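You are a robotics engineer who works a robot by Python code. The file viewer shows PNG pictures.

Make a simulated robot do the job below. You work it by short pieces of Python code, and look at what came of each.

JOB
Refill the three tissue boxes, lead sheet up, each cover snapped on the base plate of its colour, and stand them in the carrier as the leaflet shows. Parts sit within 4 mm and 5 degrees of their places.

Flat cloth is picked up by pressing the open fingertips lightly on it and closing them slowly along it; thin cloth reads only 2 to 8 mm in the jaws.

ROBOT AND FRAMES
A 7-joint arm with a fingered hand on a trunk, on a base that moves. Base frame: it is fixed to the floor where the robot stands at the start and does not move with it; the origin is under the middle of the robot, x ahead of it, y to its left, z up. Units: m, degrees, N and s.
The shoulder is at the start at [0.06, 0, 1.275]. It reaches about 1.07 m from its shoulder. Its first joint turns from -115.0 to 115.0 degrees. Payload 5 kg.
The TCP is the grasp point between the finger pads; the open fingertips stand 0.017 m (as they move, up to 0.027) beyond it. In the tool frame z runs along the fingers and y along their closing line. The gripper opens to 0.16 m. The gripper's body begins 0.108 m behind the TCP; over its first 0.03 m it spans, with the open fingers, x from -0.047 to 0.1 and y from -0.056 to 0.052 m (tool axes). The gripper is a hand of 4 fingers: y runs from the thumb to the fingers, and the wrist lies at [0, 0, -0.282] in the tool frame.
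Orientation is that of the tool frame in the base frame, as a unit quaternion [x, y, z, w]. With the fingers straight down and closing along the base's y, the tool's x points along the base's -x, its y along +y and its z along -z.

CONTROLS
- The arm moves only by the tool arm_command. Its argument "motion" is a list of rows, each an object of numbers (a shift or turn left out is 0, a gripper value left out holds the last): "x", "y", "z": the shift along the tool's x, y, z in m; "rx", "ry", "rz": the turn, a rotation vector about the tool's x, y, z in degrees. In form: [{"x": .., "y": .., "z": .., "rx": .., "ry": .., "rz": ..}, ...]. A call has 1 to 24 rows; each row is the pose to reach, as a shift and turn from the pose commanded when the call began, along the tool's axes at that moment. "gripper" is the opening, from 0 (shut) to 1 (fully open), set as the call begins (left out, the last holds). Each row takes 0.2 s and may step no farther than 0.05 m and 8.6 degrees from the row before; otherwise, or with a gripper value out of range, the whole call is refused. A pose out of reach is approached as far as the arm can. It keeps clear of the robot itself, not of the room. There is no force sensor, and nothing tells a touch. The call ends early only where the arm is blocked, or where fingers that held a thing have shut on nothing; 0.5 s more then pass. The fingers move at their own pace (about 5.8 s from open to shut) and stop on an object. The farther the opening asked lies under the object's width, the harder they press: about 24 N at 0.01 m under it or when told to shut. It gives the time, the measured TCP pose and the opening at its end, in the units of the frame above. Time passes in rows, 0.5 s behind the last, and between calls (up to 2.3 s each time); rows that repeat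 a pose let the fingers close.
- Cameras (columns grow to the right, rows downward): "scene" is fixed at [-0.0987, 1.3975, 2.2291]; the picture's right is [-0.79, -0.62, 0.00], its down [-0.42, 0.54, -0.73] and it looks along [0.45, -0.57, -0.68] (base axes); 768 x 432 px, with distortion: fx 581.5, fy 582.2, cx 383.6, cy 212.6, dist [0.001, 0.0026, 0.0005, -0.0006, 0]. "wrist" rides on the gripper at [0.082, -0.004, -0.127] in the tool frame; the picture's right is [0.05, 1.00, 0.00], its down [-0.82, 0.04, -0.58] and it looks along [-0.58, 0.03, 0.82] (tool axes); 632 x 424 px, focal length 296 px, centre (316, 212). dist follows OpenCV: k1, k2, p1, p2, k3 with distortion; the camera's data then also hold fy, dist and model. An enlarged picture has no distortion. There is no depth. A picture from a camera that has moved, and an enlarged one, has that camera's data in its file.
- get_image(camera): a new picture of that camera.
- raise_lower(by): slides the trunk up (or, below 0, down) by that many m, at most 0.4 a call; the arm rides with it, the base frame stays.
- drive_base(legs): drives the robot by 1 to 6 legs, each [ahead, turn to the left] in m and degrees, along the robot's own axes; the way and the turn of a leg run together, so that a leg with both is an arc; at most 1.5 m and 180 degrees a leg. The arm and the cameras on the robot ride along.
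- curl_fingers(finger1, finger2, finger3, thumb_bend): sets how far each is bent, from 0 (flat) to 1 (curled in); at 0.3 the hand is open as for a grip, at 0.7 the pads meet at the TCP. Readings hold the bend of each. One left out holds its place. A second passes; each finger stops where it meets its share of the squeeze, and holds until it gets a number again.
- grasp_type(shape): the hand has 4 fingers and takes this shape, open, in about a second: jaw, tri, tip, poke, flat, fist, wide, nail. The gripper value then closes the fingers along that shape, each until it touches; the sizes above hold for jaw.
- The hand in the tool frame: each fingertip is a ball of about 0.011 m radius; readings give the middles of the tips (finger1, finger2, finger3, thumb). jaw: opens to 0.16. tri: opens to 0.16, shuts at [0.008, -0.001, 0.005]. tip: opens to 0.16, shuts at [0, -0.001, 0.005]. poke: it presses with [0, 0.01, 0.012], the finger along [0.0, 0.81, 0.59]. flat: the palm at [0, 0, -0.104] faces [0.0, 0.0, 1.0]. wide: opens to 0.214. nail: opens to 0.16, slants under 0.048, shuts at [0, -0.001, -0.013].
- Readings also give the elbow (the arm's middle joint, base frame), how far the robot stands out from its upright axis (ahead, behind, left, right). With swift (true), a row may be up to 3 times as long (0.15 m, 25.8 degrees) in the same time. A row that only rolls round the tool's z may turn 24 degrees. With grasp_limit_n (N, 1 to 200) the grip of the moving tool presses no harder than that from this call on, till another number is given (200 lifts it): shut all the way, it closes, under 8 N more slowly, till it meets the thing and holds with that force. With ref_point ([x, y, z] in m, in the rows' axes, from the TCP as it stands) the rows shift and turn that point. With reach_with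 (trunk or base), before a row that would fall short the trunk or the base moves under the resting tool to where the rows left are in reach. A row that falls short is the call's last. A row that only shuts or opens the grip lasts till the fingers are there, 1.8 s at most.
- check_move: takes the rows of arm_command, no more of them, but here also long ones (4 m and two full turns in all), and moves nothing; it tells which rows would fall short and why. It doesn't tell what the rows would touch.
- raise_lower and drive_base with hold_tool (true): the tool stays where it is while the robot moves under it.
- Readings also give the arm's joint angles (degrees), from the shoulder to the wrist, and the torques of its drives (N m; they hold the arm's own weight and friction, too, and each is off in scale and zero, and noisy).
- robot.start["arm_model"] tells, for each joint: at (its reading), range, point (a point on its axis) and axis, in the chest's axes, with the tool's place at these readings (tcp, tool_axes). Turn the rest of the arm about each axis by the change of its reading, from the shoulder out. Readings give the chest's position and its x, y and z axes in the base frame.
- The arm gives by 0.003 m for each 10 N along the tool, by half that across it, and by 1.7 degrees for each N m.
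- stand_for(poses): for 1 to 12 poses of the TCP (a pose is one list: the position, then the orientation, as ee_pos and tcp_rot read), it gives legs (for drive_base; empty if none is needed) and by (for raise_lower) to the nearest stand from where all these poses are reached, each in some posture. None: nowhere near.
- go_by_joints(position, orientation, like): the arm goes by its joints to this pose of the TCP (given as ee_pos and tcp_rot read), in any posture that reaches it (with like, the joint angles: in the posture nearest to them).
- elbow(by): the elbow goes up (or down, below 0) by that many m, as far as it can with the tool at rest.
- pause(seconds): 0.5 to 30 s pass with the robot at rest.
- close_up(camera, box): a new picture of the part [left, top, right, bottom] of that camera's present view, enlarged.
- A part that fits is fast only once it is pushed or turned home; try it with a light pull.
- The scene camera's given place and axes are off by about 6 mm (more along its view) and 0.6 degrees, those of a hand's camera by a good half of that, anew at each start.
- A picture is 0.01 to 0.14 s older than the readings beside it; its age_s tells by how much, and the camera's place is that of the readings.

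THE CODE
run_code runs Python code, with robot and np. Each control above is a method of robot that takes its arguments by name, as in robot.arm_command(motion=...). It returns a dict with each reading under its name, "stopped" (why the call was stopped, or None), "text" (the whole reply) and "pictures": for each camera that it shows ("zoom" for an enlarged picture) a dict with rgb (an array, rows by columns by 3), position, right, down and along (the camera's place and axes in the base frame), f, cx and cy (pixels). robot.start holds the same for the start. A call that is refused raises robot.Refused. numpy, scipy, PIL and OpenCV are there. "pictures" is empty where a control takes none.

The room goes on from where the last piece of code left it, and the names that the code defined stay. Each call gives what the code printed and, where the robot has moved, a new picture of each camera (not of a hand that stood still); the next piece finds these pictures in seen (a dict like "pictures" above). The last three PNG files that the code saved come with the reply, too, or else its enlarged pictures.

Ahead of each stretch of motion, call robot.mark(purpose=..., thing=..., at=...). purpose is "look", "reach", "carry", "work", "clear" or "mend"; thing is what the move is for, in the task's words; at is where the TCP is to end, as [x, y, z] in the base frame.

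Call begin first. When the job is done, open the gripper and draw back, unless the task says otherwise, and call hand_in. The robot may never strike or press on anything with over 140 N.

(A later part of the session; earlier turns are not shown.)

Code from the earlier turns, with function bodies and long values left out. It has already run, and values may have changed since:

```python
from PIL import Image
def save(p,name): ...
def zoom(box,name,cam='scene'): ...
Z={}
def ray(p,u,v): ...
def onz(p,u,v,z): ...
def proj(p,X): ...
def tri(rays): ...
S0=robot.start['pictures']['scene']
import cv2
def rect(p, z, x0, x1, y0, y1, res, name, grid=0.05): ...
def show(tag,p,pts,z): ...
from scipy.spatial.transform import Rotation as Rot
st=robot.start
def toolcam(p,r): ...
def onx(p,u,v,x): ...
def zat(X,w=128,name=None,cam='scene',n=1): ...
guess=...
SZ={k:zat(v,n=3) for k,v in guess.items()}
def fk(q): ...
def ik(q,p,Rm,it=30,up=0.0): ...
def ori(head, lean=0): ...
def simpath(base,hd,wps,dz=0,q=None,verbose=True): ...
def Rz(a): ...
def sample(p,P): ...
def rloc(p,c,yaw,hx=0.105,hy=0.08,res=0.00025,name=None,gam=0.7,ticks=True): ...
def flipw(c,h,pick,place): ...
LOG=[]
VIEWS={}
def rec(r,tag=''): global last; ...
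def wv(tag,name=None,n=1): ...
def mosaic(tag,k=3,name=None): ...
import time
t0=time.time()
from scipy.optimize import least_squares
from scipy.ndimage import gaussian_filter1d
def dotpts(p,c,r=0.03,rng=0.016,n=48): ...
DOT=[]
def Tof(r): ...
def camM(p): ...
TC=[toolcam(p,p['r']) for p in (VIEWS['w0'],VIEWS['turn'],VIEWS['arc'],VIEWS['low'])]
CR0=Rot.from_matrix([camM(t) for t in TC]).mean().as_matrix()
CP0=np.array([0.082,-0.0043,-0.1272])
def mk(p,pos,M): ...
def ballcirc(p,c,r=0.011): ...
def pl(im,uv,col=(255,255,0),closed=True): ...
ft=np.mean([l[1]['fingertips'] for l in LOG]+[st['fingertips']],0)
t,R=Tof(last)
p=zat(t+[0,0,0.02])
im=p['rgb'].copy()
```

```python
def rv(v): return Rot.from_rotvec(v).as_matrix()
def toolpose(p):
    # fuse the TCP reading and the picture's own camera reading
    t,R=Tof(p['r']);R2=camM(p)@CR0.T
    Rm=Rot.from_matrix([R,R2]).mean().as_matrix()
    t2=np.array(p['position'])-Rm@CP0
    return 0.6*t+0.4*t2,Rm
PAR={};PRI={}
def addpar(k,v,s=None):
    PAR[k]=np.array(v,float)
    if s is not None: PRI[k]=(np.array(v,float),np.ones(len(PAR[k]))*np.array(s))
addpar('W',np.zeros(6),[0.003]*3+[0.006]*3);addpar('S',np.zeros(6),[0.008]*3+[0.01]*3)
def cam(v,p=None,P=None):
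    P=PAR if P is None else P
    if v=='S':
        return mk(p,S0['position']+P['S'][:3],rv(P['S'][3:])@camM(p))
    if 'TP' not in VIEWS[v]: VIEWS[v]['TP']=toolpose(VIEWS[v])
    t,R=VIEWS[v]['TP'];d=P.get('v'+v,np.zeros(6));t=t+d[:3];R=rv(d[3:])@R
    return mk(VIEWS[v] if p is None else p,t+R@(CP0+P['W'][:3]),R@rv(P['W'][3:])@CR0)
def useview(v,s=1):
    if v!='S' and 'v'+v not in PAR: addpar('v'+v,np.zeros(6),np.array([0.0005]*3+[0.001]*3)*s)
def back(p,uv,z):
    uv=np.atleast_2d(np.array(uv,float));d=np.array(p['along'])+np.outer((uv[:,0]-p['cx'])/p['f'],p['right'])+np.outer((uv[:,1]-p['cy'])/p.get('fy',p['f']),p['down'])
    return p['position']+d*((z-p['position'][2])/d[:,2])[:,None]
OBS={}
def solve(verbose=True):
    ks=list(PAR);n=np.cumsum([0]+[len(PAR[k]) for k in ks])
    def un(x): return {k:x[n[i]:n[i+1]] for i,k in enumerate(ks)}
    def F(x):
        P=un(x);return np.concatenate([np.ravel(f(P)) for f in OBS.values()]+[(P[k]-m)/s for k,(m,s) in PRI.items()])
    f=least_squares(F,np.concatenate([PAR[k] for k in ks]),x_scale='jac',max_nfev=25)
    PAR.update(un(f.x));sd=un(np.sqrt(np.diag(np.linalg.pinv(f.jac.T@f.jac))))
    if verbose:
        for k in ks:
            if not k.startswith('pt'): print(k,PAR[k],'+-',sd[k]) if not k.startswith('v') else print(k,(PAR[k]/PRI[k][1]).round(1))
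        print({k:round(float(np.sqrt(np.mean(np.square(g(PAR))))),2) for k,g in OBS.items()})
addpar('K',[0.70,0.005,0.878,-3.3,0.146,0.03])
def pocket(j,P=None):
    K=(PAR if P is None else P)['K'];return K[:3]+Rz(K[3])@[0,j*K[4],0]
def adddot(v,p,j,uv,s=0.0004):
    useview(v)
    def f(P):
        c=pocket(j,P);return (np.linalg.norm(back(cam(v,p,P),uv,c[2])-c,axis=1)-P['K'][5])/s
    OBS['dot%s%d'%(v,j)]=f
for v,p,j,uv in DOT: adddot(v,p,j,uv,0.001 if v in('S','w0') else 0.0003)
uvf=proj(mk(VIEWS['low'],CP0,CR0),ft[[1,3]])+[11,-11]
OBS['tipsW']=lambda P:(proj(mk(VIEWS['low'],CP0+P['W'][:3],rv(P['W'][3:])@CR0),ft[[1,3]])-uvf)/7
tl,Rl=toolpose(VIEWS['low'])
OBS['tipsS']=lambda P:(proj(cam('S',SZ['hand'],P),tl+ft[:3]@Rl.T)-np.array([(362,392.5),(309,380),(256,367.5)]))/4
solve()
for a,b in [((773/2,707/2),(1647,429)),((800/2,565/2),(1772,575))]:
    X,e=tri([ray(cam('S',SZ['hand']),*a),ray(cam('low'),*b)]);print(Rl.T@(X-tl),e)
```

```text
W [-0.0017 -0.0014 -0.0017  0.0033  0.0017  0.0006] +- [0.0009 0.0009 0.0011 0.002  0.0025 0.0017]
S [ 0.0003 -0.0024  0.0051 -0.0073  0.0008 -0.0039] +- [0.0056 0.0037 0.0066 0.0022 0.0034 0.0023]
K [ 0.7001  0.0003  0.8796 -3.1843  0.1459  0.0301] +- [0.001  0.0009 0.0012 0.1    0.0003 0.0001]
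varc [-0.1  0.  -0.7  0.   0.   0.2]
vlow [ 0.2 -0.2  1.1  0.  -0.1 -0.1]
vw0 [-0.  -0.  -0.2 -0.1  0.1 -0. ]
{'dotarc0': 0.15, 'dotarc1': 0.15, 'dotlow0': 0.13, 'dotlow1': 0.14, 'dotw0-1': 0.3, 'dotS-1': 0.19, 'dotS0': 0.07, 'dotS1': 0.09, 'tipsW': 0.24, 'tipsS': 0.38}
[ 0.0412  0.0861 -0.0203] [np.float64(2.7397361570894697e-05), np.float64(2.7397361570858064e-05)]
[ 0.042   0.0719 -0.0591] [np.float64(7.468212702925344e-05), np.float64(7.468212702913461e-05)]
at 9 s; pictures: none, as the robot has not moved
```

```python
def edge(p,A,B,nrm,rng=0.004,feat=None,n=25,pol=0,sig=2.0,sel=None):
    # finds the strongest straight edge near segment A-B (search along nrm); returns two pixel ends and strength
    A,B,nrm=map(lambda a:np.array(a,float),(A,B,nrm));m=int(2*rng/0.0001)+1
    s=np.linspace(-rng,rng,m);t=np.linspace(0,1,n*3)
    P=(A+np.outer(t,B-A))[:,None,:]+s[None,:,None]*nrm
    uv=proj(p,P);h,w=p['rgb'].shape[:2];ok=((uv[...,0]>2)&(uv[...,0]<w-2)&(uv[...,1]>2)&(uv[...,1]<h-2)).all(1)
    if p.get('mask') is not None:
        ok&=~(cv2.remap(p['mask'],uv[...,0].astype(np.float32),uv[...,1].astype(np.float32),cv2.INTER_NEAREST)[:,m//2-m//6:m//2+m//6+1]>0).any(1)
    if ok.sum()<8: return None
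    I=np.sqrt(np.clip(sample(p,P),0,255)+4)
    if feat is not None: g=gaussian_filter1d(feat(I),sig,axis=1,order=1,mode='nearest');g=np.maximum(g*pol,0) if pol else np.abs(g)
    else: g=np.linalg.norm(gaussian_filter1d(I,sig,axis=1,order=1,mode='nearest'),axis=-1)
    g=g[ok].astype(np.float32);tt=t[ok];tc=tt.mean();Ln=np.linalg.norm(B-A);best=(-1,)
    for sl in np.arange(-30,30.1,0.5)*Ln*0.001:
        mx=(np.arange(m)[None]+((tt-tc)*sl/(s[1]-s[0]))[:,None]).astype(np.float32);my=np.repeat(np.arange(len(tt))[:,None],m,1).astype(np.float32)
        pr=cv2.remap(g,mx,my,cv2.INTER_LINEAR).mean(0);i=pr.argmax()
        if pr[i]>best[0]: best=(pr[i],s[i],sl)
    E=np.array([A+x*(B-A)+nrm*(best[1]+(x-tc)*best[2]) for x in(tt[0],tt[-1])])
    return proj(p,E),best[0],best[1]
SIDES={'+x':(0,1),'-x':(0,-1),'+y':(1,1),'-y':(1,-1)}
addpar('T',[0.866],[0.01]);addpar('DP',[0.1735,0.128,0.009],[0.002,0.002,0.001]);addpar('DC',[0.1665,0.122,0.068],[0.002,0.002,0.003]);addpar('DS',[0.139,0.088,0.046],[0.003,0.003,0.003])
def body(k,P=None):
    P=PAR if P is None else P;o=P[k]
    D=P['DS'] if k[0]=='s' else P['DP'] if k[1]=='p' else P['DC']
    z=P['T'][0] if len(o)==3 else o[3]
    return np.array([o[0],o[1],z]),Rz(o[2]),D
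def seg(b,side,top,cut=0.013):
    c,R,D=b;ax,sg=SIDES[side];n=np.zeros(3);n[ax]=sg;d=np.zeros(3);d[1-ax]=D[1-ax]/2-cut
    m=n*D[ax]/2+np.array([0,0,D[2]*top]);return c+R@(m-d),c+R@(m+d),R@n
def linres(p,uv,A,B):
    d=np.array(p['along'])+np.outer((uv[:,0]-p['cx'])/p['f'],p['right'])+np.outer((uv[:,1]-p['cy'])/p['f'],p['down'])
    n=np.cross(d,B-A);return n@(A-p['position'])/np.linalg.norm(n,axis=1)
FE={'r':lambda I:I[...,0]-I[...,1],'g':lambda I:I[...,1]-I[...,2],'c':lambda I:I[...,0]-I[...,2]+0.15*I[...,1],'s':lambda I:I[...,2],'l':lambda I:I.mean(-1)}
def addsil(k,v,p=None,sides=SIDES,rng=0.004,s=0.0004,top=None,feat='auto',pol=-1,cut=0.013):
    useview(v);c=cam(v,p);out=[]
    for sd in sides:
        A,B,n=seg(body(k),sd,1);tp=top if top is not None else (0 if n@(c['position']-A)>0 else 1)
        A,B,n=seg(body(k),sd,tp,cut);e=edge(c,A,B,n,rng,FE[k[0]] if feat=='auto' else feat,pol=pol)
        key='%s|%s|%s%d'%(k,v,sd,tp);OBS.pop(key,None)
        if e is None: continue
        out.append((sd,tp,round(float(e[1]),2),round(float(e[2])*1000,1)))
        OBS[key]=lambda P,uv=e[0],sd=sd,tp=tp:linres(cam(v,p,P),uv,*seg(body(k,P),sd,tp)[:2])/s
    print(k,v,out)
def outline(b,top,r=0.009):
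    c,R,D=b;a=np.linspace(0,np.pi/2,7);pts=[]
    for i,(sx,sy) in enumerate([(1,1),(-1,1),(-1,-1),(1,-1)]):
        pts.append(np.c_[sx*(D[0]/2-r)+r*np.cos(a+i*np.pi/2),sy*(D[1]/2-r)+r*np.sin(a+i*np.pi/2),0*a+D[2]*top])
    return c+np.vstack(pts)@R.T
def draw(c,bs,name=None,gam=0.7,sc=1):
    im=(255*(c['rgb']/255)**gam).astype(np.uint8)
    for b in bs:
        b=body(b) if isinstance(b,str) else b
        for tp,col in((0,(0,255,255)),(1,(255,255,0))):
            O=outline(b,tp)
            if ((O-c['position'])@c['along']).min()>0.01: pl(im,proj(c,O),col)
    if sc!=1: im=cv2.resize(im,None,fx=sc,fy=sc,interpolation=cv2.INTER_AREA)
    if name: Image.fromarray(im).save(name)
    return im
old=dict(rp=(0.7664,0.7614,0.858,-7.7),cp=(0.7365,0.575,0.858,-6.5),gp=(0.945,0.598,0.858,-4),gc=(0.9536,0.7428,0.93,-4),rc=(0.9172,0.4226,0.93,-7.7),cc=(0.7248,0.4255,0.93,-10.4),s1=(0.8986,0.1935,0.9,-6.5),s2=(0.8896,0.0406,0.9,-2.4),s3=(0.8775,-0.1207,0.9,85.5))
for k,o in old.items():
    addpar(k,[0,0,o[3]]);h=body(k)[2][2]
    X=back(cam('S',SZ[k]),proj(SZ[k],np.array(o[:3])),0.866+h)[0];addpar(k,[X[0],X[1],o[3]],[0.01,0.01,3])
for k in('rp','cp','gp'): addsil(k,'S',SZ[k],s=0.0005,rng=0.006)
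for k in('s1','s2','s3'): addsil(k,'S',SZ[k],s=0.001)
solve()
Image.fromarray(np.vstack([np.hstack([draw(cam('S',SZ[k]),[k])[:,130:640] for k in row]) for row in(('rp','cp','gp'),('rc','cc','gc'),('s1','s2','s3'))])).save('a.png')
```

```text
rp S [('+x', 1, 0.27, 0.7), ('-x', 0, 0.25, -1.5), ('+y', 0, 0.16, -2.6), ('-y', 1, 0.31, -0.3)]
cp S [('+x', 1, 0.14, -0.1), ('-x', 0, 0.12, -0.1), ('+y', 0, 0.1, -0.1), ('-y', 1, 0.15, 0.7)]
gp S [('+x', 1, 0.16, 2.1), ('-x', 0, 0.17, -2.9), ('+y', 0, 0.04, -1.6), ('-y', 1, 0.17, 0.6)]
s1 S [('+x', 1, 0.65, -0.3), ('-x', 0, 0.45, 1.2), ('+y', 0, 0.4, 0.9), ('-y', 1, 0.71, -0.6)]
s2 S [('+x', 1, 0.67, 0.0), ('-x', 0, 0.43, 0.8), ('+y', 0, 0.36, 0.6), ('-y', 1, 0.59, 0.3)]
s3 S [('+x', 0, 0.11, 0.1), ('-x', 1, 0.4, 0.8), ('+y', 0, 0.48, 1.3), ('-y', 1, 0.66, -1.0)]
W [-0.0018 -0.0014 -0.0016  0.0033  0.0016  0.0006] +- [0.0009 0.0009 0.0011 0.002  0.0025 0.0017]
S [-0.0019 -0.003   0.0076 -0.0061  0.0005 -0.0033] +- [0.0052 0.0036 0.0056 0.0019 0.003  0.0022]
K [ 0.7001  0.0003  0.8795 -3.1874  0.1459  0.0301] +- [0.001  0.0009 0.0012 0.0986 0.0003 0.0001]
varc [-0.1  0.  -0.7  0.   0.   0.1]
vlow [ 0.3 -0.2  1.1  0.  -0.1 -0.2]
vw0 [-0.   0.  -0.2 -0.1  0.1  0. ]
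T [0.8656] +- [0.0037]
DP [0.1728 0.1267 0.0096] +- [0.0009 0.0007 0.0009]
DC [0.1665 0.122  0.068 ] +- [0.002 0.002 0.003]
DS [0.1395 0.0881 0.0465] +- [0.0017 0.0016 0.0018]
rp [ 0.7591  0.7485 -8.6148] +- [0.0024 0.0023 0.22  ]
cp [ 0.7285  0.5633 -6.7506] +- [0.0023 0.0025 0.2307]
gp [ 0.9386  0.5847 -4.7101] +- [0.0028 0.0025 0.233 ]
gc [ 0.9543  0.7242 -4.    ] +- [0.01 0.01 3.  ]
rc [ 0.9184  0.4011 -7.7   ] +- [0.01 0.01 3.  ]
cc [  0.725    0.4047 -10.4   ] +- [0.01 0.01 3.  ]
s1 [ 0.8935  0.1775 -6.2676] +- [0.0027 0.0032 0.5876]
s2 [ 0.885   0.0227 -1.2201] +- [0.0027 0.0036 0.6206]
s3 [ 0.8723 -0.1406 86.5256] +- [0.0027 0.004  0.5845]
{'dotarc0': 0.15, 'dotarc1': 0.15, 'dotlow0': 0.13, 'dotlow1': 0.14, 'dotw0-1': 0.3, 'dotS-1': 0.19, 'dotS0': 0.08, 'dotS1': 0.08, 'tipsW': 0.2, 'tipsS': 0.37, 'rp|S|+x1': 0.19, 'rp|S|-x0': 0.18, 'rp|S|+y0': 1.56, 'rp|S|-y1': 1.6, 'cp|S|+x1': 0.33, 'cp|S|-x0': 0.32, 'cp|S|+y0': 1.47, 'cp|S|-y1': 1.53, 'gp|S|+x1': 0.21, 'gp|S|-x0': 0.21, 'gp|S|+y0': 0.1, 'gp|S|-y1': 0.13, 's1|S|+x1': 0.07, 's1|S|-x0': 0.33, 's1|S|+y0': 0.17, 's1|S|-y1': 0.06, 's2|S|+x1': 0.1, 's2|S|-x0': 0.24, 's2|S|+y0': 0.11, 's2|S|-y1': 0.12, 's3|S|+x0': 0.27, 's3|S|-x1': 0.09, 's3|S|+y0': 0.15, 's3|S|-y1': 0.13}
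at 9 s; pictures: a.png
```

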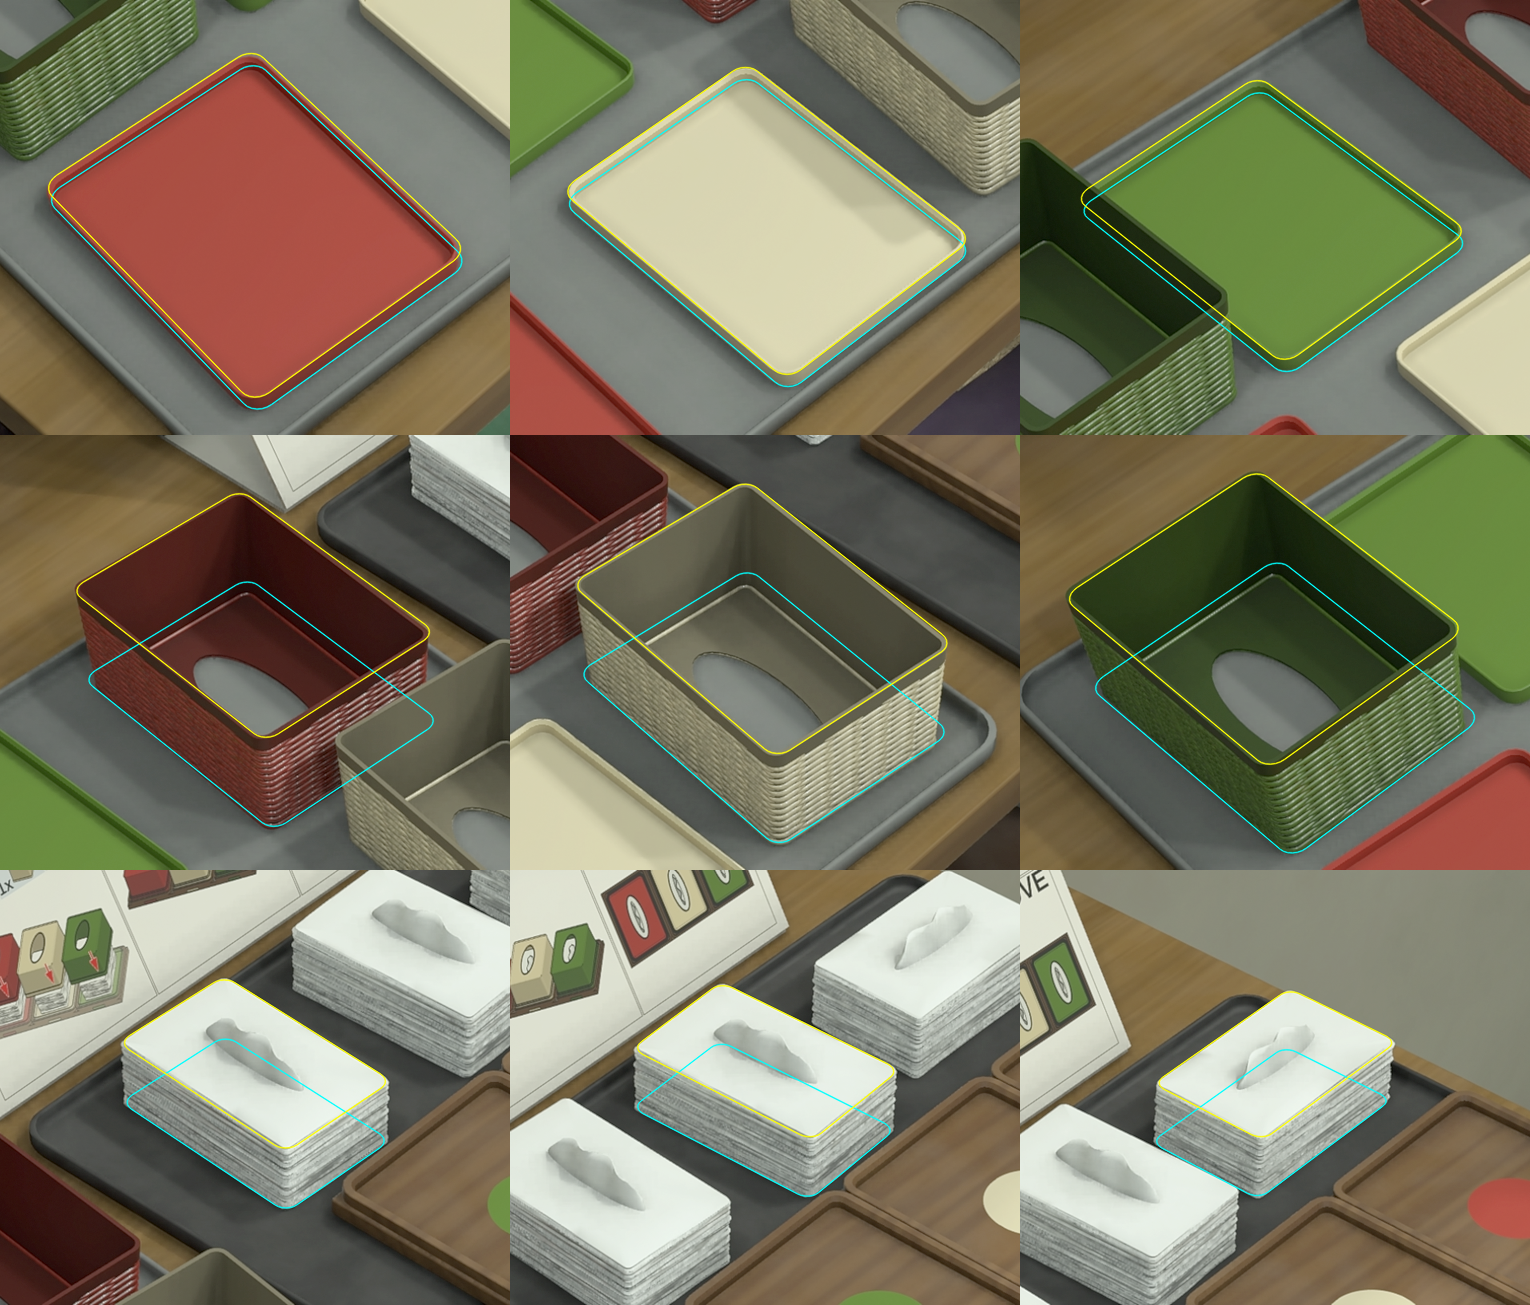

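```python
def hl(R):
    # heading and lean of a tool orientation
    y=R[:,1];h=np.degrees(np.arctan2(y[0],-y[1]));xh=Rz(h)[:,0]
    return h,np.degrees(np.arctan2(-R[:,2]@xh,-R[2,2]))
CMD=list(toolpose(VIEWS['low']));print(CMD[0],hl(CMD[1]))
def plan(wps,v=0.04,w=7.0,rnd=0.025,ease=True,n=None):
    # wps: [(pos,R)]; corners rounded, eased ends
    pts=[(CMD[0],CMD[1])]+[(np.array(p,float),R) for p,R in wps]
    P=[pts[0][0]];Q=[Rot.from_matrix(pts[0][1]).as_quat()]
    for (a,Ra),(b,Rb) in zip(pts,pts[1:]):
        d=Rot.from_matrix(Rb@Ra.T).as_rotvec();m=max(2,int(max(np.linalg.norm(b-a),np.degrees(np.linalg.norm(d))*v/w)/0.0005))
        s=np.linspace(0,1,m+1)[1:];P+=list(a+np.outer(s,b-a))
        for q in (Rot.from_rotvec(np.outer(s,d))*Rot.from_matrix(Ra)).as_quat(): Q.append(q if q@Q[-1]>0 else -q)
    X=np.c_[np.array(P),np.array(Q)];N=len(X)
    if rnd and len(wps)>1:
        k=N-1;Xe=np.vstack([2*X[0]-X[k:0:-1],X,2*X[-1]-X[-2::-1]]);X=gaussian_filter1d(Xe,min(rnd/0.0005,N/4.1),axis=0)[k:k+N]
    L=(N-1)*0.0005
    if n is None: n=max(1,int(np.ceil(L/v+(1.6 if ease else 0))))
    wt=np.ones(n)
    if ease and n>=3:
        wt[0]=0.5;wt[-1]=0.3
        if n>=5: wt[-2]=0.7
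    s=np.cumsum(wt)/wt.sum()*(N-1)
    Y=np.array([np.interp(s,np.arange(N),X[:,i]) for i in range(7)]).T
    return [(y[:3],Rot.from_quat(y[3:]).as_matrix()) for y in Y]
def rows(ps):
    out=[]
    for p,R in ps:
        d=CMD[1].T@(p-CMD[0]);r=Rot.from_matrix(CMD[1].T@R).as_rotvec(degrees=True)
        out.append({k:round(float(x),5) for k,x in zip(('x','y','z','rx','ry','rz'),np.r_[d,r])})
    return out
ERR=[]
def run(ps,tag='',**kw):
    global CMD
    nch=int(np.ceil(len(ps)/24));sz=int(np.ceil(len(ps)/nch))
    for i in range(0,len(ps),sz):
        ch=ps[i:i+sz];r=robot.arm_command(motion=rows(ch),**kw);kw={}
        CMD=[ch[-1][0].copy(),ch[-1][1].copy()];rec(r,tag)
        t,R=Tof(r);e=np.r_[(t-CMD[0])*1000,Rot.from_matrix(R@CMD[1].T).as_rotvec(degrees=True)];ERR.append((tag,e));print('  rows',len(ch),'err mm/deg',e.round(2),'tips',r['fingertips'],'bend',r['bend'])
        if r['stopped'] or np.abs(e[:3]).max()>12: print(r['text']);raise RuntimeError('stopped')
    return r
def go(wps,tag='',v=0.04,w=7.0,rnd=0.025,n=None,**kw): return run(plan(wps,v,w,rnd,n=n),tag,**kw)
def grip(g,tag='grip',n=1,**kw): return run([tuple(CMD)]*n,tag,gripper=float(g),**kw)
def chk(wps,**kw):
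    ps=plan(wps,**kw);ps=[ps[i] for i in np.unique(np.linspace(0,len(ps)-1,min(24,len(ps))).round().astype(int))];print(robot.check_move(motion=rows(ps))['text'])
def mark(pu,th,at): robot.mark(purpose=pu,thing=th,at=[round(float(x),4) for x in at])
R1=ori(180-8.6);w=[((0.742,0.751,0.965),R1)]
w=[((0.735,0.56,0.995),ori(179))]+w
chk(w)
mark('reach','red base plate',(0.759,0.7485,0.89))
go(w,'hover rp',gripper=0.875)
p=mosaic('hrp');useview('hrp');draw(cam('hrp'),['rp','cp','gp','gc'],'a.png');
```

```text
[0.7161 0.0999 0.9919] (np.float64(-161.22394926144565), np.float64(0.13936795235638977))
every row is in reach
fingertips at the last pose, as now bent (base frame): [[0.725, 0.845, 0.959], [0.754, 0.841, 0.959], [0.784, 0.836, 0.959], [0.727, 0.661, 0.961]]
hover rp t 13.0 stop None pos [0.741, 0.7516, 0.9653] rot [0.072, 0.997, -0.002, -0.002] w 0.1402 
  q [-14.9, 45.0, 18.7, 79.3, -34.3, 68.6, -45.2] tq [1.79, -28.92, 3.28, -5.37, -0.18, 0.16, -0.48] base [0.2322, 0.2723, 18.9] chest [0.2321, 0.2719, 1.1754]
  rows 18 err mm/deg [-1.    0.6   0.3  -0.21  0.25  0.34] tips [[0.03, 0.081, 0.0067], [-0.0007, 0.0812, 0.0071], [-0.0308, 0.0808, 0.0068], [0.0003, -0.0825, 0.0049]] bend [0.35, 0.35, 0.35, 0.35]
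at 13 s; pictures: scene, wrist, a.png
```

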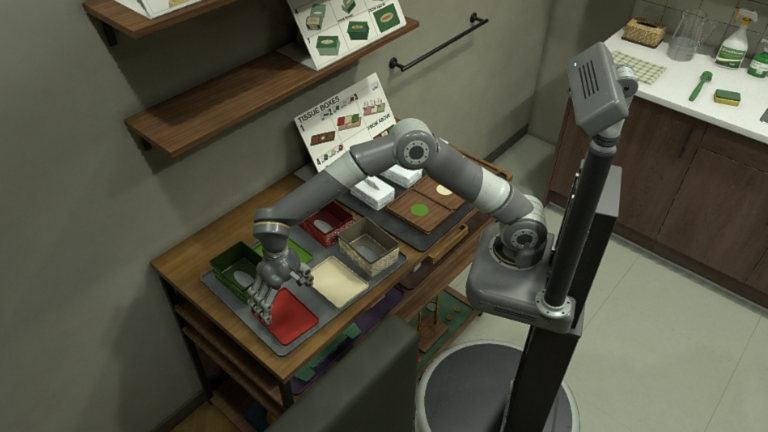

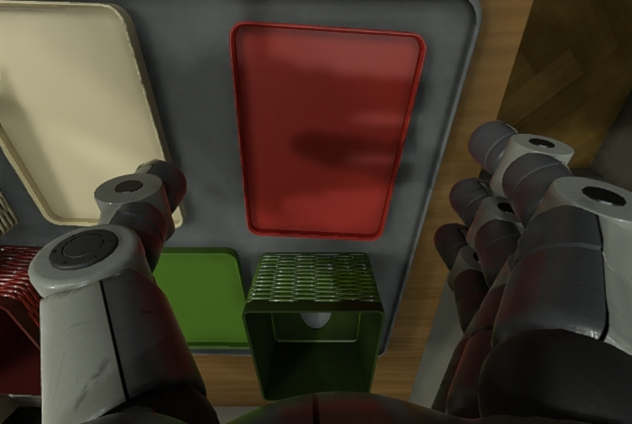

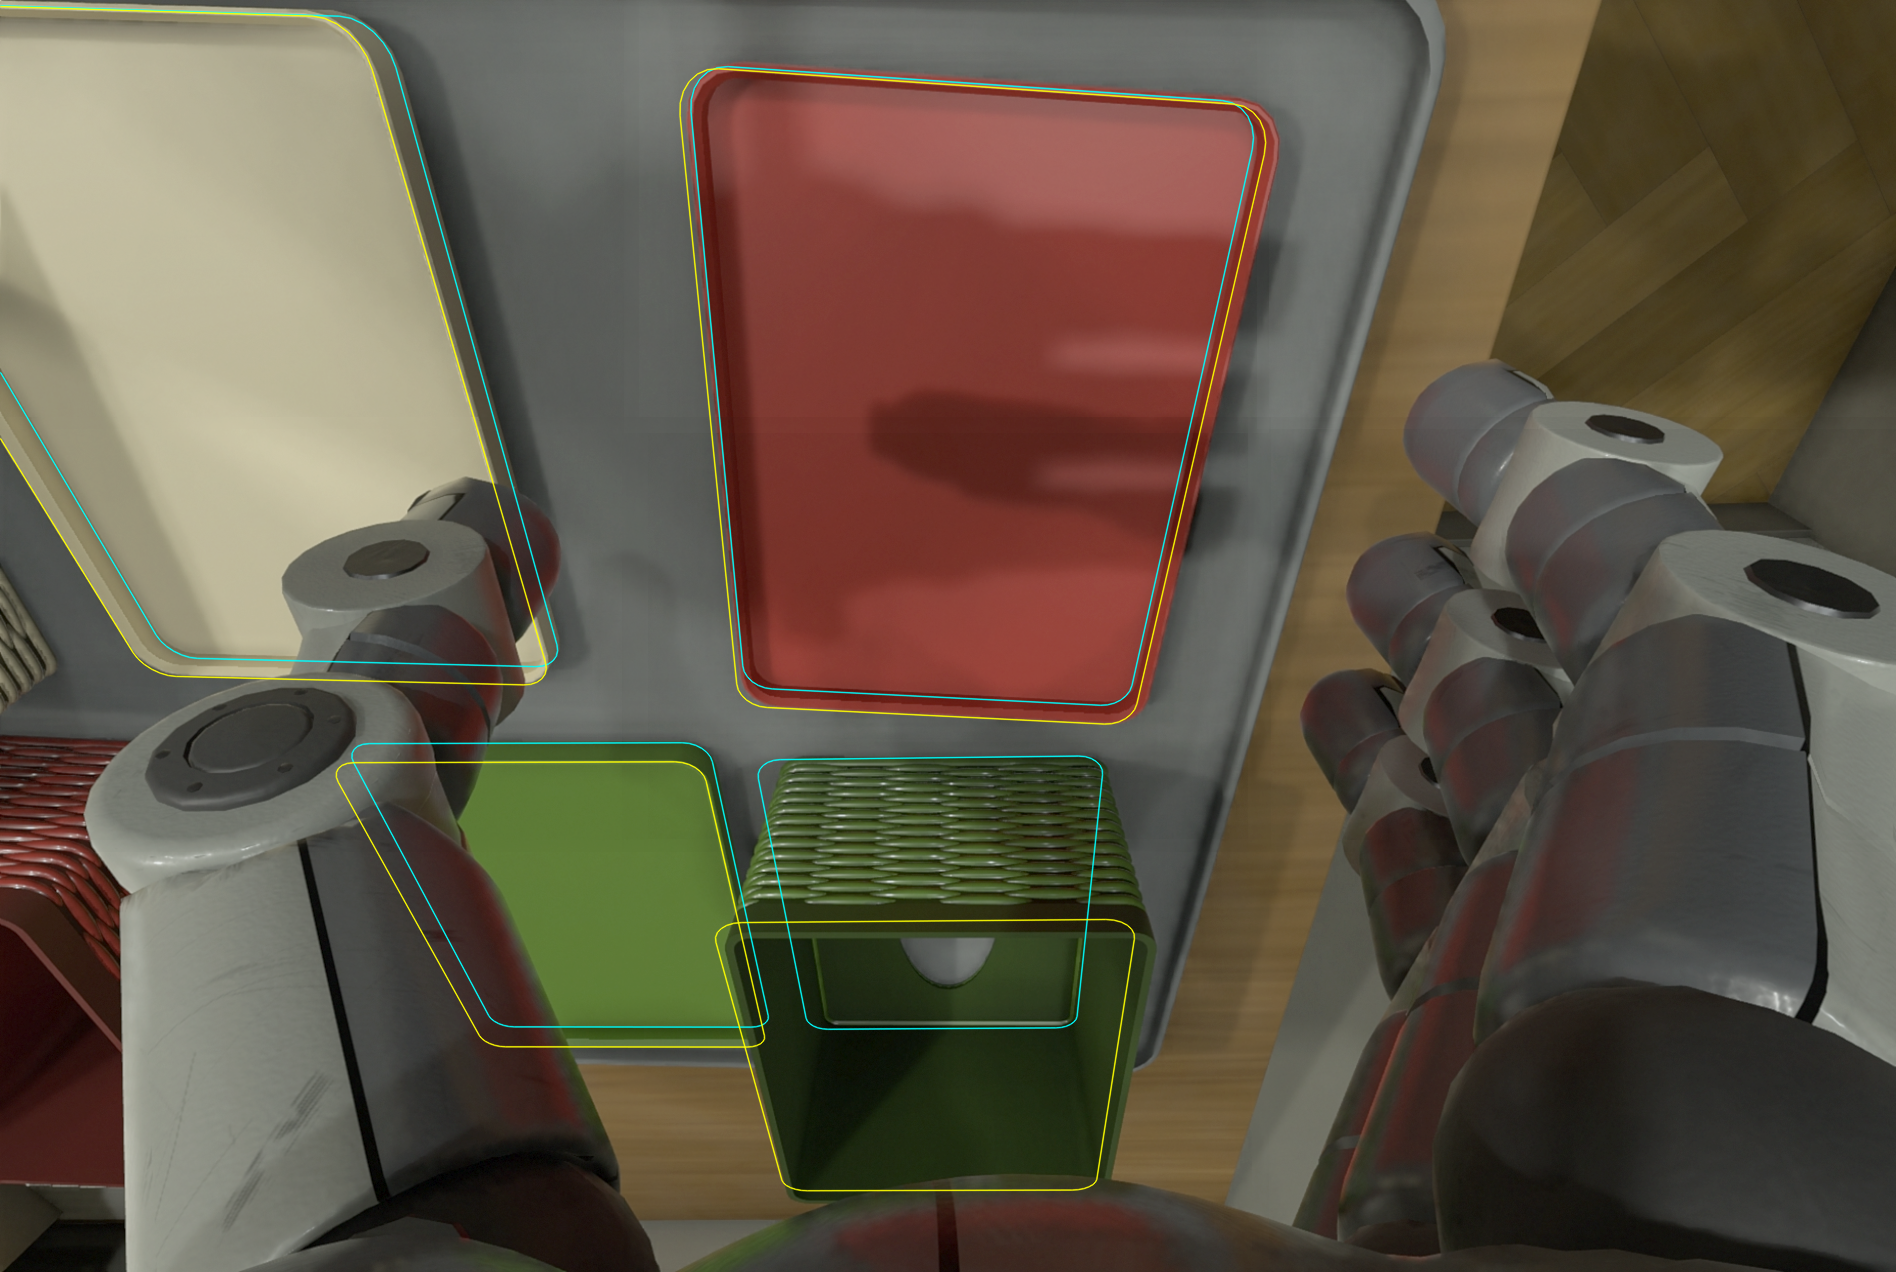

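```python
def fmask(v):
    p=VIEWS[v];c=mk(p,CP0+PAR['W'][:3],rv(PAR['W'][3:])@CR0);m=np.zeros(p['rgb'].shape[:2],np.uint8)
    for t in np.array(p['r']['fingertips']):
        s=np.sign(t[1]);y=abs(t[1]);k=1.0 if s>0 else 1.15
        ch=[(t,0.0125*k),(np.array([t[0],s*(0.087+0.5*(y-0.09)+0.4*(0.006-t[2])),t[2]-0.025]),0.017*k),(np.array([t[0],s*(0.074+0.8*(0.006-t[2])),-0.058]),0.02*k),(np.array([t[0],s*0.055,-0.09]),0.016*k)]
        for (a,ra),(b,rb) in zip(ch,ch[1:]):
            cv2.fillConvexPoly(m,cv2.convexHull(np.clip(np.vstack([ballcirc(c,a,ra),ballcirc(c,b,rb)]),-5000,5000).astype(np.int32)),1)
    m[int(m.shape[0]*0.915):]=1;p['mask']=m
for k in('rp','cp','gp'): addpar('d'+k,[0,0,0],[0.0015,0.0015,0.0002])
for k in('rc','cc','gc'): addpar('d'+k,[0,0,0],[0.0015,0.0015,0.002])
for k in('s1','s2','s3'): addpar('d'+k,[0,0,0],[0.001,0.001,0.0015])
def body(k,P=None):
    P=PAR if P is None else P;o=P[k]
    D=(P['DS'] if k[0]=='s' else P['DP'] if k[1]=='p' else P['DC'])+P['d'+k[:2]]
    z=P['T'][0] if len(o)==3 else o[3]
    return np.array([o[0],o[1],z]),Rz(o[2]),D
for v in('hrp','arc','low'):fmask(v)
addsil('rp','hrp',s=0.0003);addsil('cp','hrp',s=0.0004,sides=['+x','+y','-y']);addsil('gp','hrp',s=0.0005,sides=['+x','-x'],rng=0.006)
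for k in('s1','s2','s3'): addsil(k,'arc',s=0.001)
addsil('s1','low',s=0.001)
solve()
draw(cam('hrp'),['rp','cp','gp'],'a.png',sc=0.6);draw(cam('arc'),['s1','s2','s3'],'b.png',sc=0.6);
```

```text
rp hrp [('+x', 1, 0.32, -0.3), ('-x', 0, 0.46, 0.8), ('+y', 1, 0.4, 3.4), ('-y', 1, 0.43, -1.4)]
cp hrp [('+y', 0, 0.16, 1.2), ('-y', 1, 0.2, 0.3)]
gp hrp [('+x', 1, 0.1, 0.4), ('-x', 0, 0.19, 0.4)]
s1 arc [('+x', 1, 0.23, 0.1), ('-x', 0, 0.5, 0.2), ('+y', 1, 0.75, 1.0), ('-y', 0, 0.58, -1.2)]
s2 arc [('+x', 1, 0.18, -0.2), ('-x', 0, 0.54, 0.2), ('+y', 1, 0.78, 1.3), ('-y', 1, 0.93, -1.1)]
s3 arc [('+x', 0, 0.68, 1.2), ('+y', 0, 0.61, 0.2), ('-y', 1, 0.8, -0.4)]
s1 low [('+x', 1, 0.15, 0.9), ('-x', 0, 0.44, 0.0), ('+y', 1, 0.76, 1.5), ('-y', 0, 0.62, -1.3)]
W [-0.0016 -0.0012 -0.0012  0.005  -0.0006 -0.    ] +- [0.0008 0.0008 0.001  0.0015 0.0018 0.0012]
S [-0.0029 -0.0026  0.0118 -0.0053  0.0014 -0.0023] +- [0.0035 0.0025 0.0044 0.0016 0.0022 0.0014]
K [ 0.7007  0.0002  0.8793 -3.1452  0.146   0.0301] +- [0.0009 0.0008 0.001  0.0629 0.0002 0.    ]
varc [-0.4  0.2 -0.3  0.2  0.1  0.2]
vlow [ 0.4 -0.1  1.4  0.1  0.1 -0.2]
vw0 [-0.1 -0.1 -0.3 -0.2  0.3 -0. ]
T [0.8671] +- [0.0013]
DP [0.1727 0.1273 0.0097] +- [0.001  0.0009 0.0007]
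DC [0.1665 0.122  0.068 ] +- [0.002 0.002 0.003]
DS [0.1401 0.0884 0.0458] +- [0.0011 0.0009 0.0013]
rp [ 0.7584  0.7505 -8.5478] +- [0.0009 0.0009 0.1151]
cp [ 0.7277  0.5649 -6.6298] +- [0.0009 0.0009 0.1793]
gp [ 0.9378  0.5868 -4.613 ] +- [0.0011 0.0009 0.197 ]
gc [ 0.9543  0.7242 -4.    ] +- [0.01 0.01 3.  ]
rc [ 0.9184  0.4011 -7.7   ] +- [0.01 0.01 3.  ]
cc [  0.725    0.4047 -10.4   ] +- [0.01 0.01 3.  ]
s1 [ 0.8936  0.1787 -6.1099] +- [0.001  0.0008 0.3149]
s2 [ 0.8849  0.0242 -1.0536] +- [0.0011 0.0009 0.3999]
s3 [ 0.8723 -0.1391 86.4973] +- [0.0012 0.0012 0.4459]
vhrp [ 0.1 -0.3 -0.7 -0.4 -0.3  0.1]
drp [-0.0008 -0.0005  0.    ] +- [0.0009 0.0009 0.0002]
dcp [ 0.0004  0.0006 -0.    ] +- [0.0009 0.0009 0.0002]
dgp [-0.     -0.0004 -0.    ] +- [0.0009 0.0009 0.0002]
drc [-0. -0. -0.] +- [0.0015 0.0015 0.002 ]
dcc [ 0.  0. -0.] +- [0.0015 0.0015 0.002 ]
dgc [0. 0. 0.] +- [0.0015 0.0015 0.002 ]
ds1 [ 0.0002 -0.     -0.0001] +- [0.0009 0.0008 0.001 ]
ds2 [-0.0001  0.      0.0001] +- [0.0009 0.0008 0.0011]
ds3 [-0.  0. -0.] +- [0.0009 0.0009 0.0011]
{'dotarc0': 0.15, 'dotarc1': 0.15, 'dotlow0': 0.14, 'dotlow1': 0.16, 'dotw0-1': 0.31, 'dotS-1': 0.19, 'dotS0': 0.09, 'dotS1': 0.1, 'tipsW': 0.23, 'tipsS': 0.33, 'rp|S|+x1': 0.37, 'rp|S|-x0': 0.67, 'rp|S|+y0': 1.89, 'rp|S|-y1': 1.39, 'cp|S|+x1': 0.13, 'cp|S|-x0': 0.2, 'cp|S|+y0': 0.68, 'cp|S|-y1': 0.28, 'gp|S|+x1': 0.11, 'gp|S|-x0': 0.41, 'gp|S|+y0': 0.06, 'gp|S|-y1': 0.11, 's1|S|+x1': 0.15, 's1|S|-x0': 0.38, 's1|S|+y0': 0.45, 's1|S|-y1': 0.11, 's2|S|+x1': 0.16, 's2|S|-x0': 0.2, 's2|S|+y0': 0.37, 's2|S|-y1': 0.13, 's3|S|+x0': 0.35, 's3|S|-x1': 0.03, 's3|S|+y0': 0.18, 's3|S|-y1': 0.16, 'rp|hrp|+x1': 0.37, 'rp|hrp|-x0': 0.4, 'rp|hrp|+y1': 1.1, 'rp|hrp|-y1': 0.76, 'cp|hrp|+y0': 0.49, 'cp|hrp|-y1': 0.22, 'gp|hrp|+x1': 0.12, 'gp|hrp|-x0':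 0.43, 's1|arc|+x1': 0.11, 's1|arc|-x0': 0.36, 's1|arc|+y1': 0.35, 's1|arc|-y0': 0.08, 's2|arc|+x1': 0.17, 's2|arc|-x0': 0.38, 's2|arc|+y1': 0.35, 's2|arc|-y1': 0.41, 's3|arc|+x0': 0.17, 's3|arc|+y0': 0.25, 's3|arc|-y1': 0.04, 's1|low|+x1': 0.4, 's1|low|-x0': 0.31, 's1|low|+y1': 0.1, 's1|low|-y0': 0.2}
at 13 s; pictures: a.png, b.png
```

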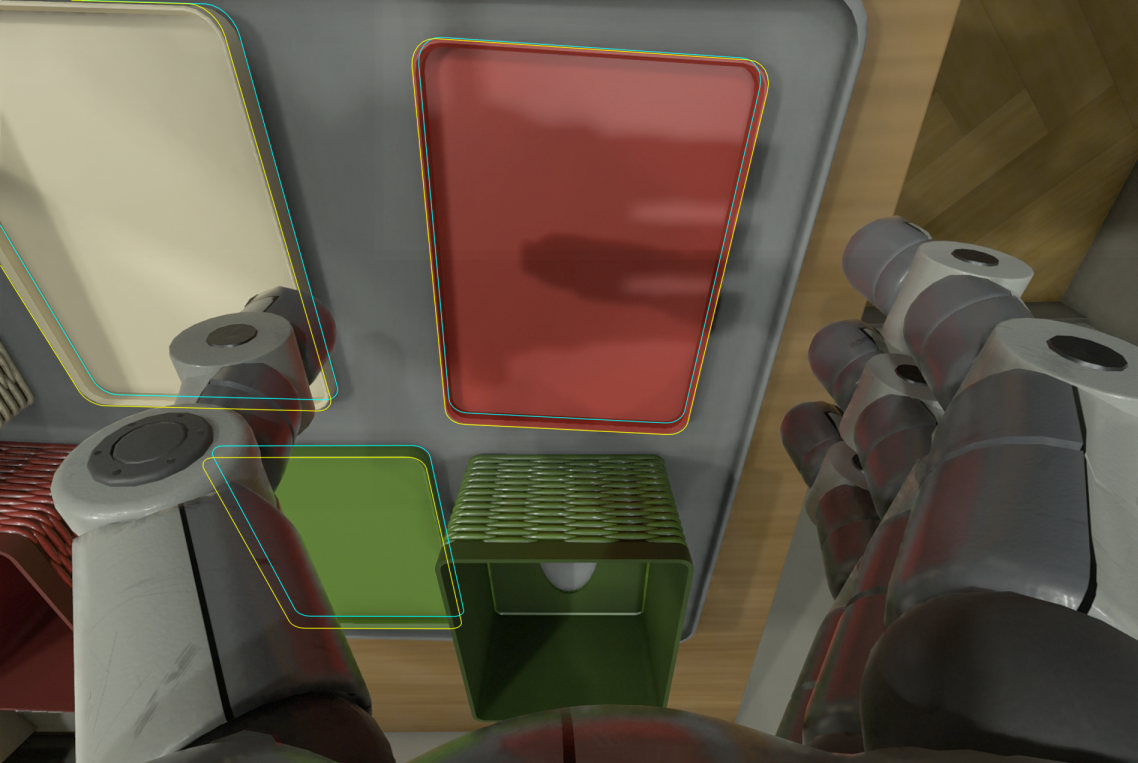

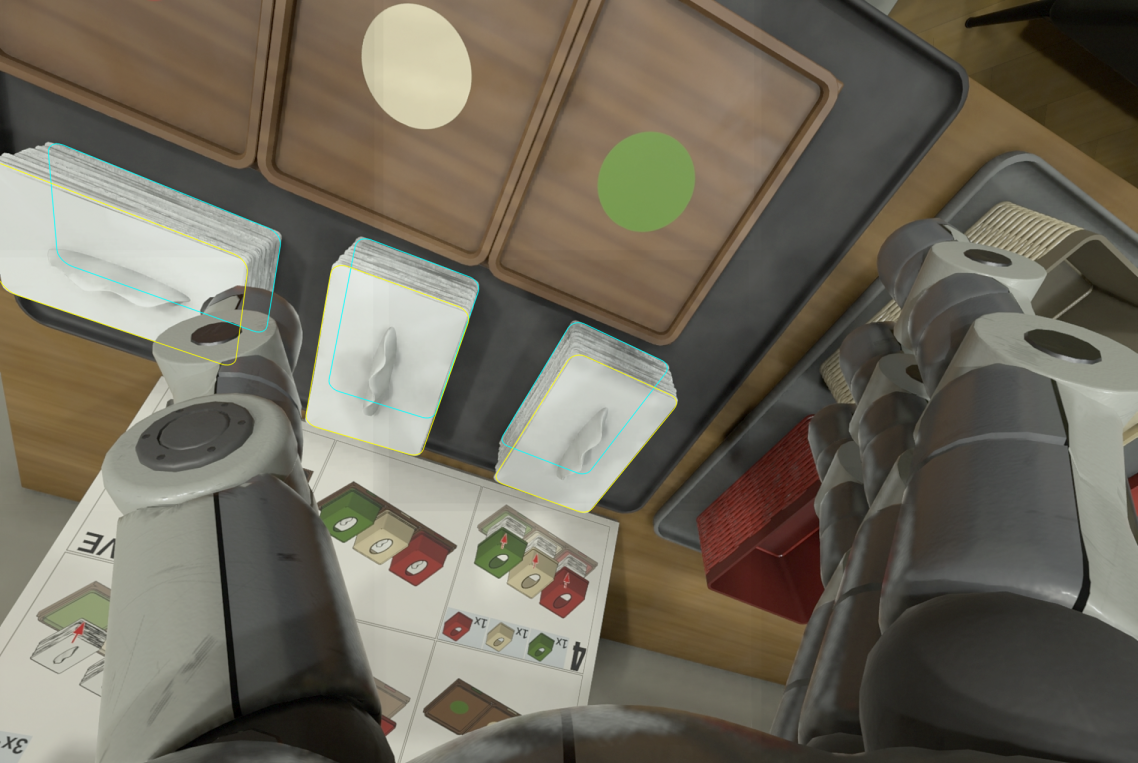

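```python
def solve(show=()):
    ks=list(PAR);n=np.cumsum([0]+[len(PAR[k]) for k in ks])
    def un(x): return {k:x[n[i]:n[i+1]] for i,k in enumerate(ks)}
    def F(x):
        P=un(x);return np.concatenate([np.ravel(f(P)) for f in OBS.values()]+[(P[k]-m)/s for k,(m,s) in PRI.items()])
    f=least_squares(F,np.concatenate([PAR[k] for k in ks]),x_scale='jac',max_nfev=6)
    PAR.update(un(f.x));sd=un(np.sqrt(np.diag(np.linalg.pinv(f.jac.T@f.jac))))
    for k in show: print(k,PAR[k],'+-',sd[k])
    print('bad',{k:x for k,x in ((k,round(float(np.sqrt(np.mean(np.square(g(PAR))))),1)) for k,g in OBS.items()) if x>1.5})
R1=ori(180-8.6)
go([((0.7587,0.7505,0.915),R1),((0.7587,0.7505,0.8857),R1)],'down rp',v=0.025,rnd=0.01)
grip(0.11/0.16,grasp_limit_n=12)
p=mosaic('grp');useview('grp');draw(cam('grp'),['rp'],'a.png',sc=0.6);zat((0.758,0.77,0.87),name='b.png');
```

```text
down rp t 14.4 stop None pos [0.7581, 0.7499, 0.8861] rot [0.076, 0.997, -0.003, -0.001] w 0.1402 
  q [-14.9, 52.8, 17.2, 77.6, -33.9, 61.4, -42.7] tq [1.95, -29.67, 3.14, -4.28, -0.15, 0.13, -0.38] base [0.2322, 0.2723, 18.9] chest [0.2321, 0.272, 1.1754]
  rows 5 err mm/deg [-0.6  -0.6   0.4  -0.33  0.14 -0.12] tips [[0.03, 0.081, 0.0067], [-0.0007, 0.0812, 0.0071], [-0.0308, 0.0808, 0.0068], [0.0003, -0.0825, 0.0049]] bend [0.35, 0.35, 0.35, 0.35]
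grip t 15.5 stop None pos [0.758, 0.7501, 0.8864] rot [0.076, 0.997, -0.003, -0.001] w 0.1206 
  q [-14.9, 52.7, 17.3, 77.6, -34.0, 61.5, -42.7] tq [1.2, -28.55, 2.36, -4.47, -0.29, 0.3, -0.49] base [0.2322, 0.2723, 18.9] chest [0.2321, 0.2721, 1.1754]
  rows 1 err mm/deg [-0.7  -0.4   0.7  -0.33  0.14 -0.12] tips [[0.0296, 0.0694, 0.006], [0.0006, 0.0696, 0.0055], [-0.0303, 0.0692, 0.0064], [0.0005, -0.075, 0.0045]] bend [0.41, 0.41, 0.41, 0.39]
at 15 s; pictures: scene, wrist, a.png, b.png
```

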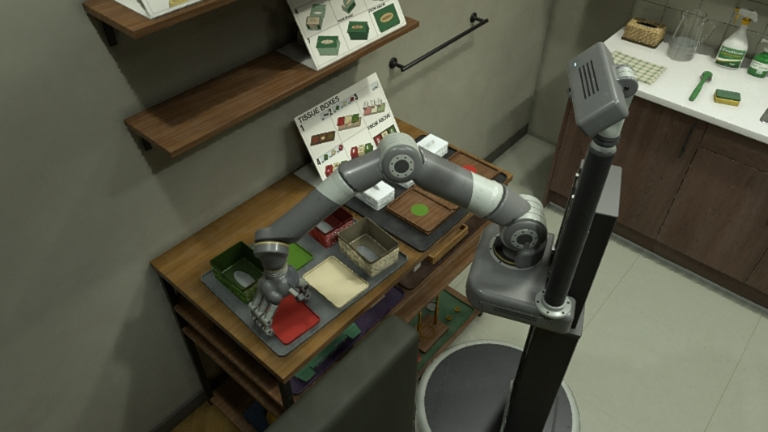

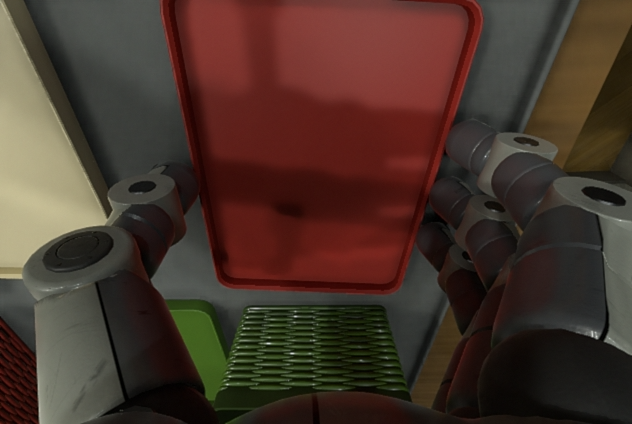

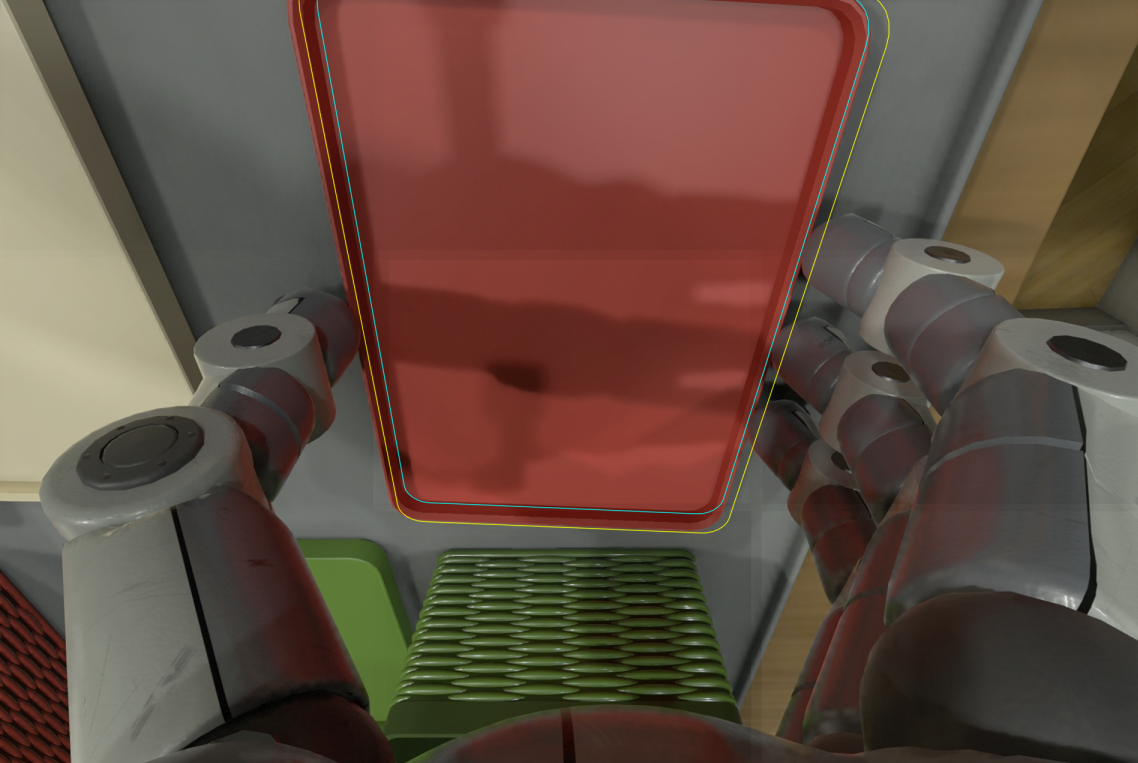

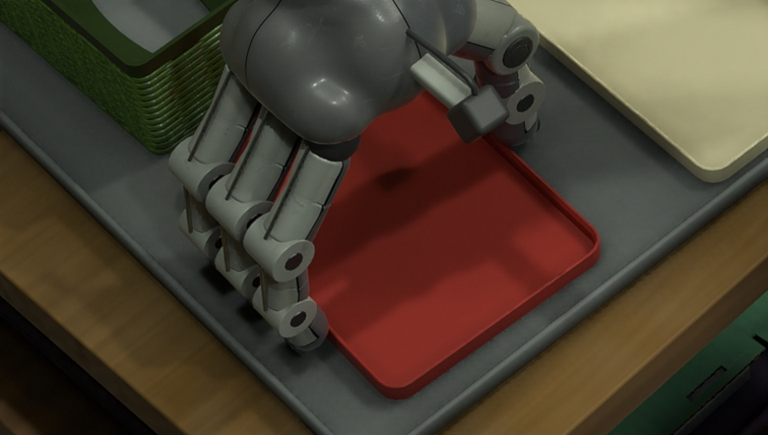

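```python
kr=pocket(-1);print(kr)
mark('carry','red base plate',kr+[0,0,0.026])
go([(CMD[0]+[0,0,0.03],R1)],'lift rp',v=0.015)
zat((0.758,0.77,0.88),name='b.png');
```

```text
[ 0.6927 -0.1455  0.8793]
lift rp t 16.5 stop stopped in row 4: the held thing left the tool; the commanded pose is now the measured one pos [0.7581, 0.7489, 0.9147] rot [0.076, 0.997, -0.002, 0.0] w 0.11 
  q [-14.7, 50.3, 17.6, 77.5, -34.0, 64.3, -44.0] tq [1.71, -28.44, 2.14, -5.16, -0.23, 0.17, -0.53] base [0.2322, 0.2723, 18.9] chest [0.232, 0.272, 1.1754]
  rows 4 err mm/deg [-0.6  -1.6  -1.   -0.23  0.02 -0.12] tips [[0.0295, 0.0649, 0.0066], [-0.0002, 0.0652, 0.0067], [-0.0301, 0.0653, 0.007], [-0.0002, -0.0672, 0.0048]] bend [0.43, 0.43, 0.43, 0.43]
t: 16.5
ee_pos: [0.7581, 0.7489, 0.9147]
tcp_rot: [0.076, 0.997, -0.002, 0.0]
gripper_width: 0.11
shape: jaw
bend: [0.43, 0.43, 0.43, 0.43]
fingertips: [[0.0295, 0.0649, 0.0066], [-0.0002, 0.0652, 0.0067], [-0.0301, 0.0653, 0.007], [-0.0002, -0.0672, 0.0048]]
joint angles: [-14.7, 50.3, 17.6, 77.5, -34.0, 64.3, -44.0]
joint torques: [1.71, -28.44, 2.14, -5.16, -0.23, 0.17, -0.53]
elbow: [0.5527, 0.4778, 1.3912]
joints allow a turn about the tool's z of: [290.0, -140.0]
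trunk travel left (down, up): [-0.784, 0.206]
robot x, y, heading: [0.2322, 0.2723, 18.9]
stands out: [0.732, 0.302, 0.385, 0.345]
chest position: [0.232, 0.272, 1.1754]
chest axes: [[0.9466, 0.3224, 0.0], [-0.3224, 0.9466, -0.0001], [-0.0001, 0.0001, 1.0]]
stopped in row 4: the held thing left the tool; the commanded pose is now the measured one
Traceback (most recent call last):
  File "code22", line 3, in <module>
    go([(CMD[0]+[0,0,0.03],R1)],'lift rp',v=0.015)
    ~~^^^^^^^^^^^^^^^^^^^^^^^^^^^^^^^^^^^^^^^^^^^^
  File "code19", line 42, in go
    def go(wps,tag='',v=0.04,w=7.0,rnd=0.025,n=None,**kw): return run(plan(wps,v,w,rnd,n=n),tag,**kw)
                                                                  ~~~^^^^^^^^^^^^^^^^^^^^^^^^^^^^^^^^
  File "code19", line 40, in run
    if r['stopped'] or np.abs(e[:3]).max()>12: print(r['text']);raise RuntimeError('stopped')
                                                                ^^^^^^^^^^^^^^^^^^^^^^^^^^^^^
RuntimeError: stopped
at 16 s; pictures: scene, wrist
```

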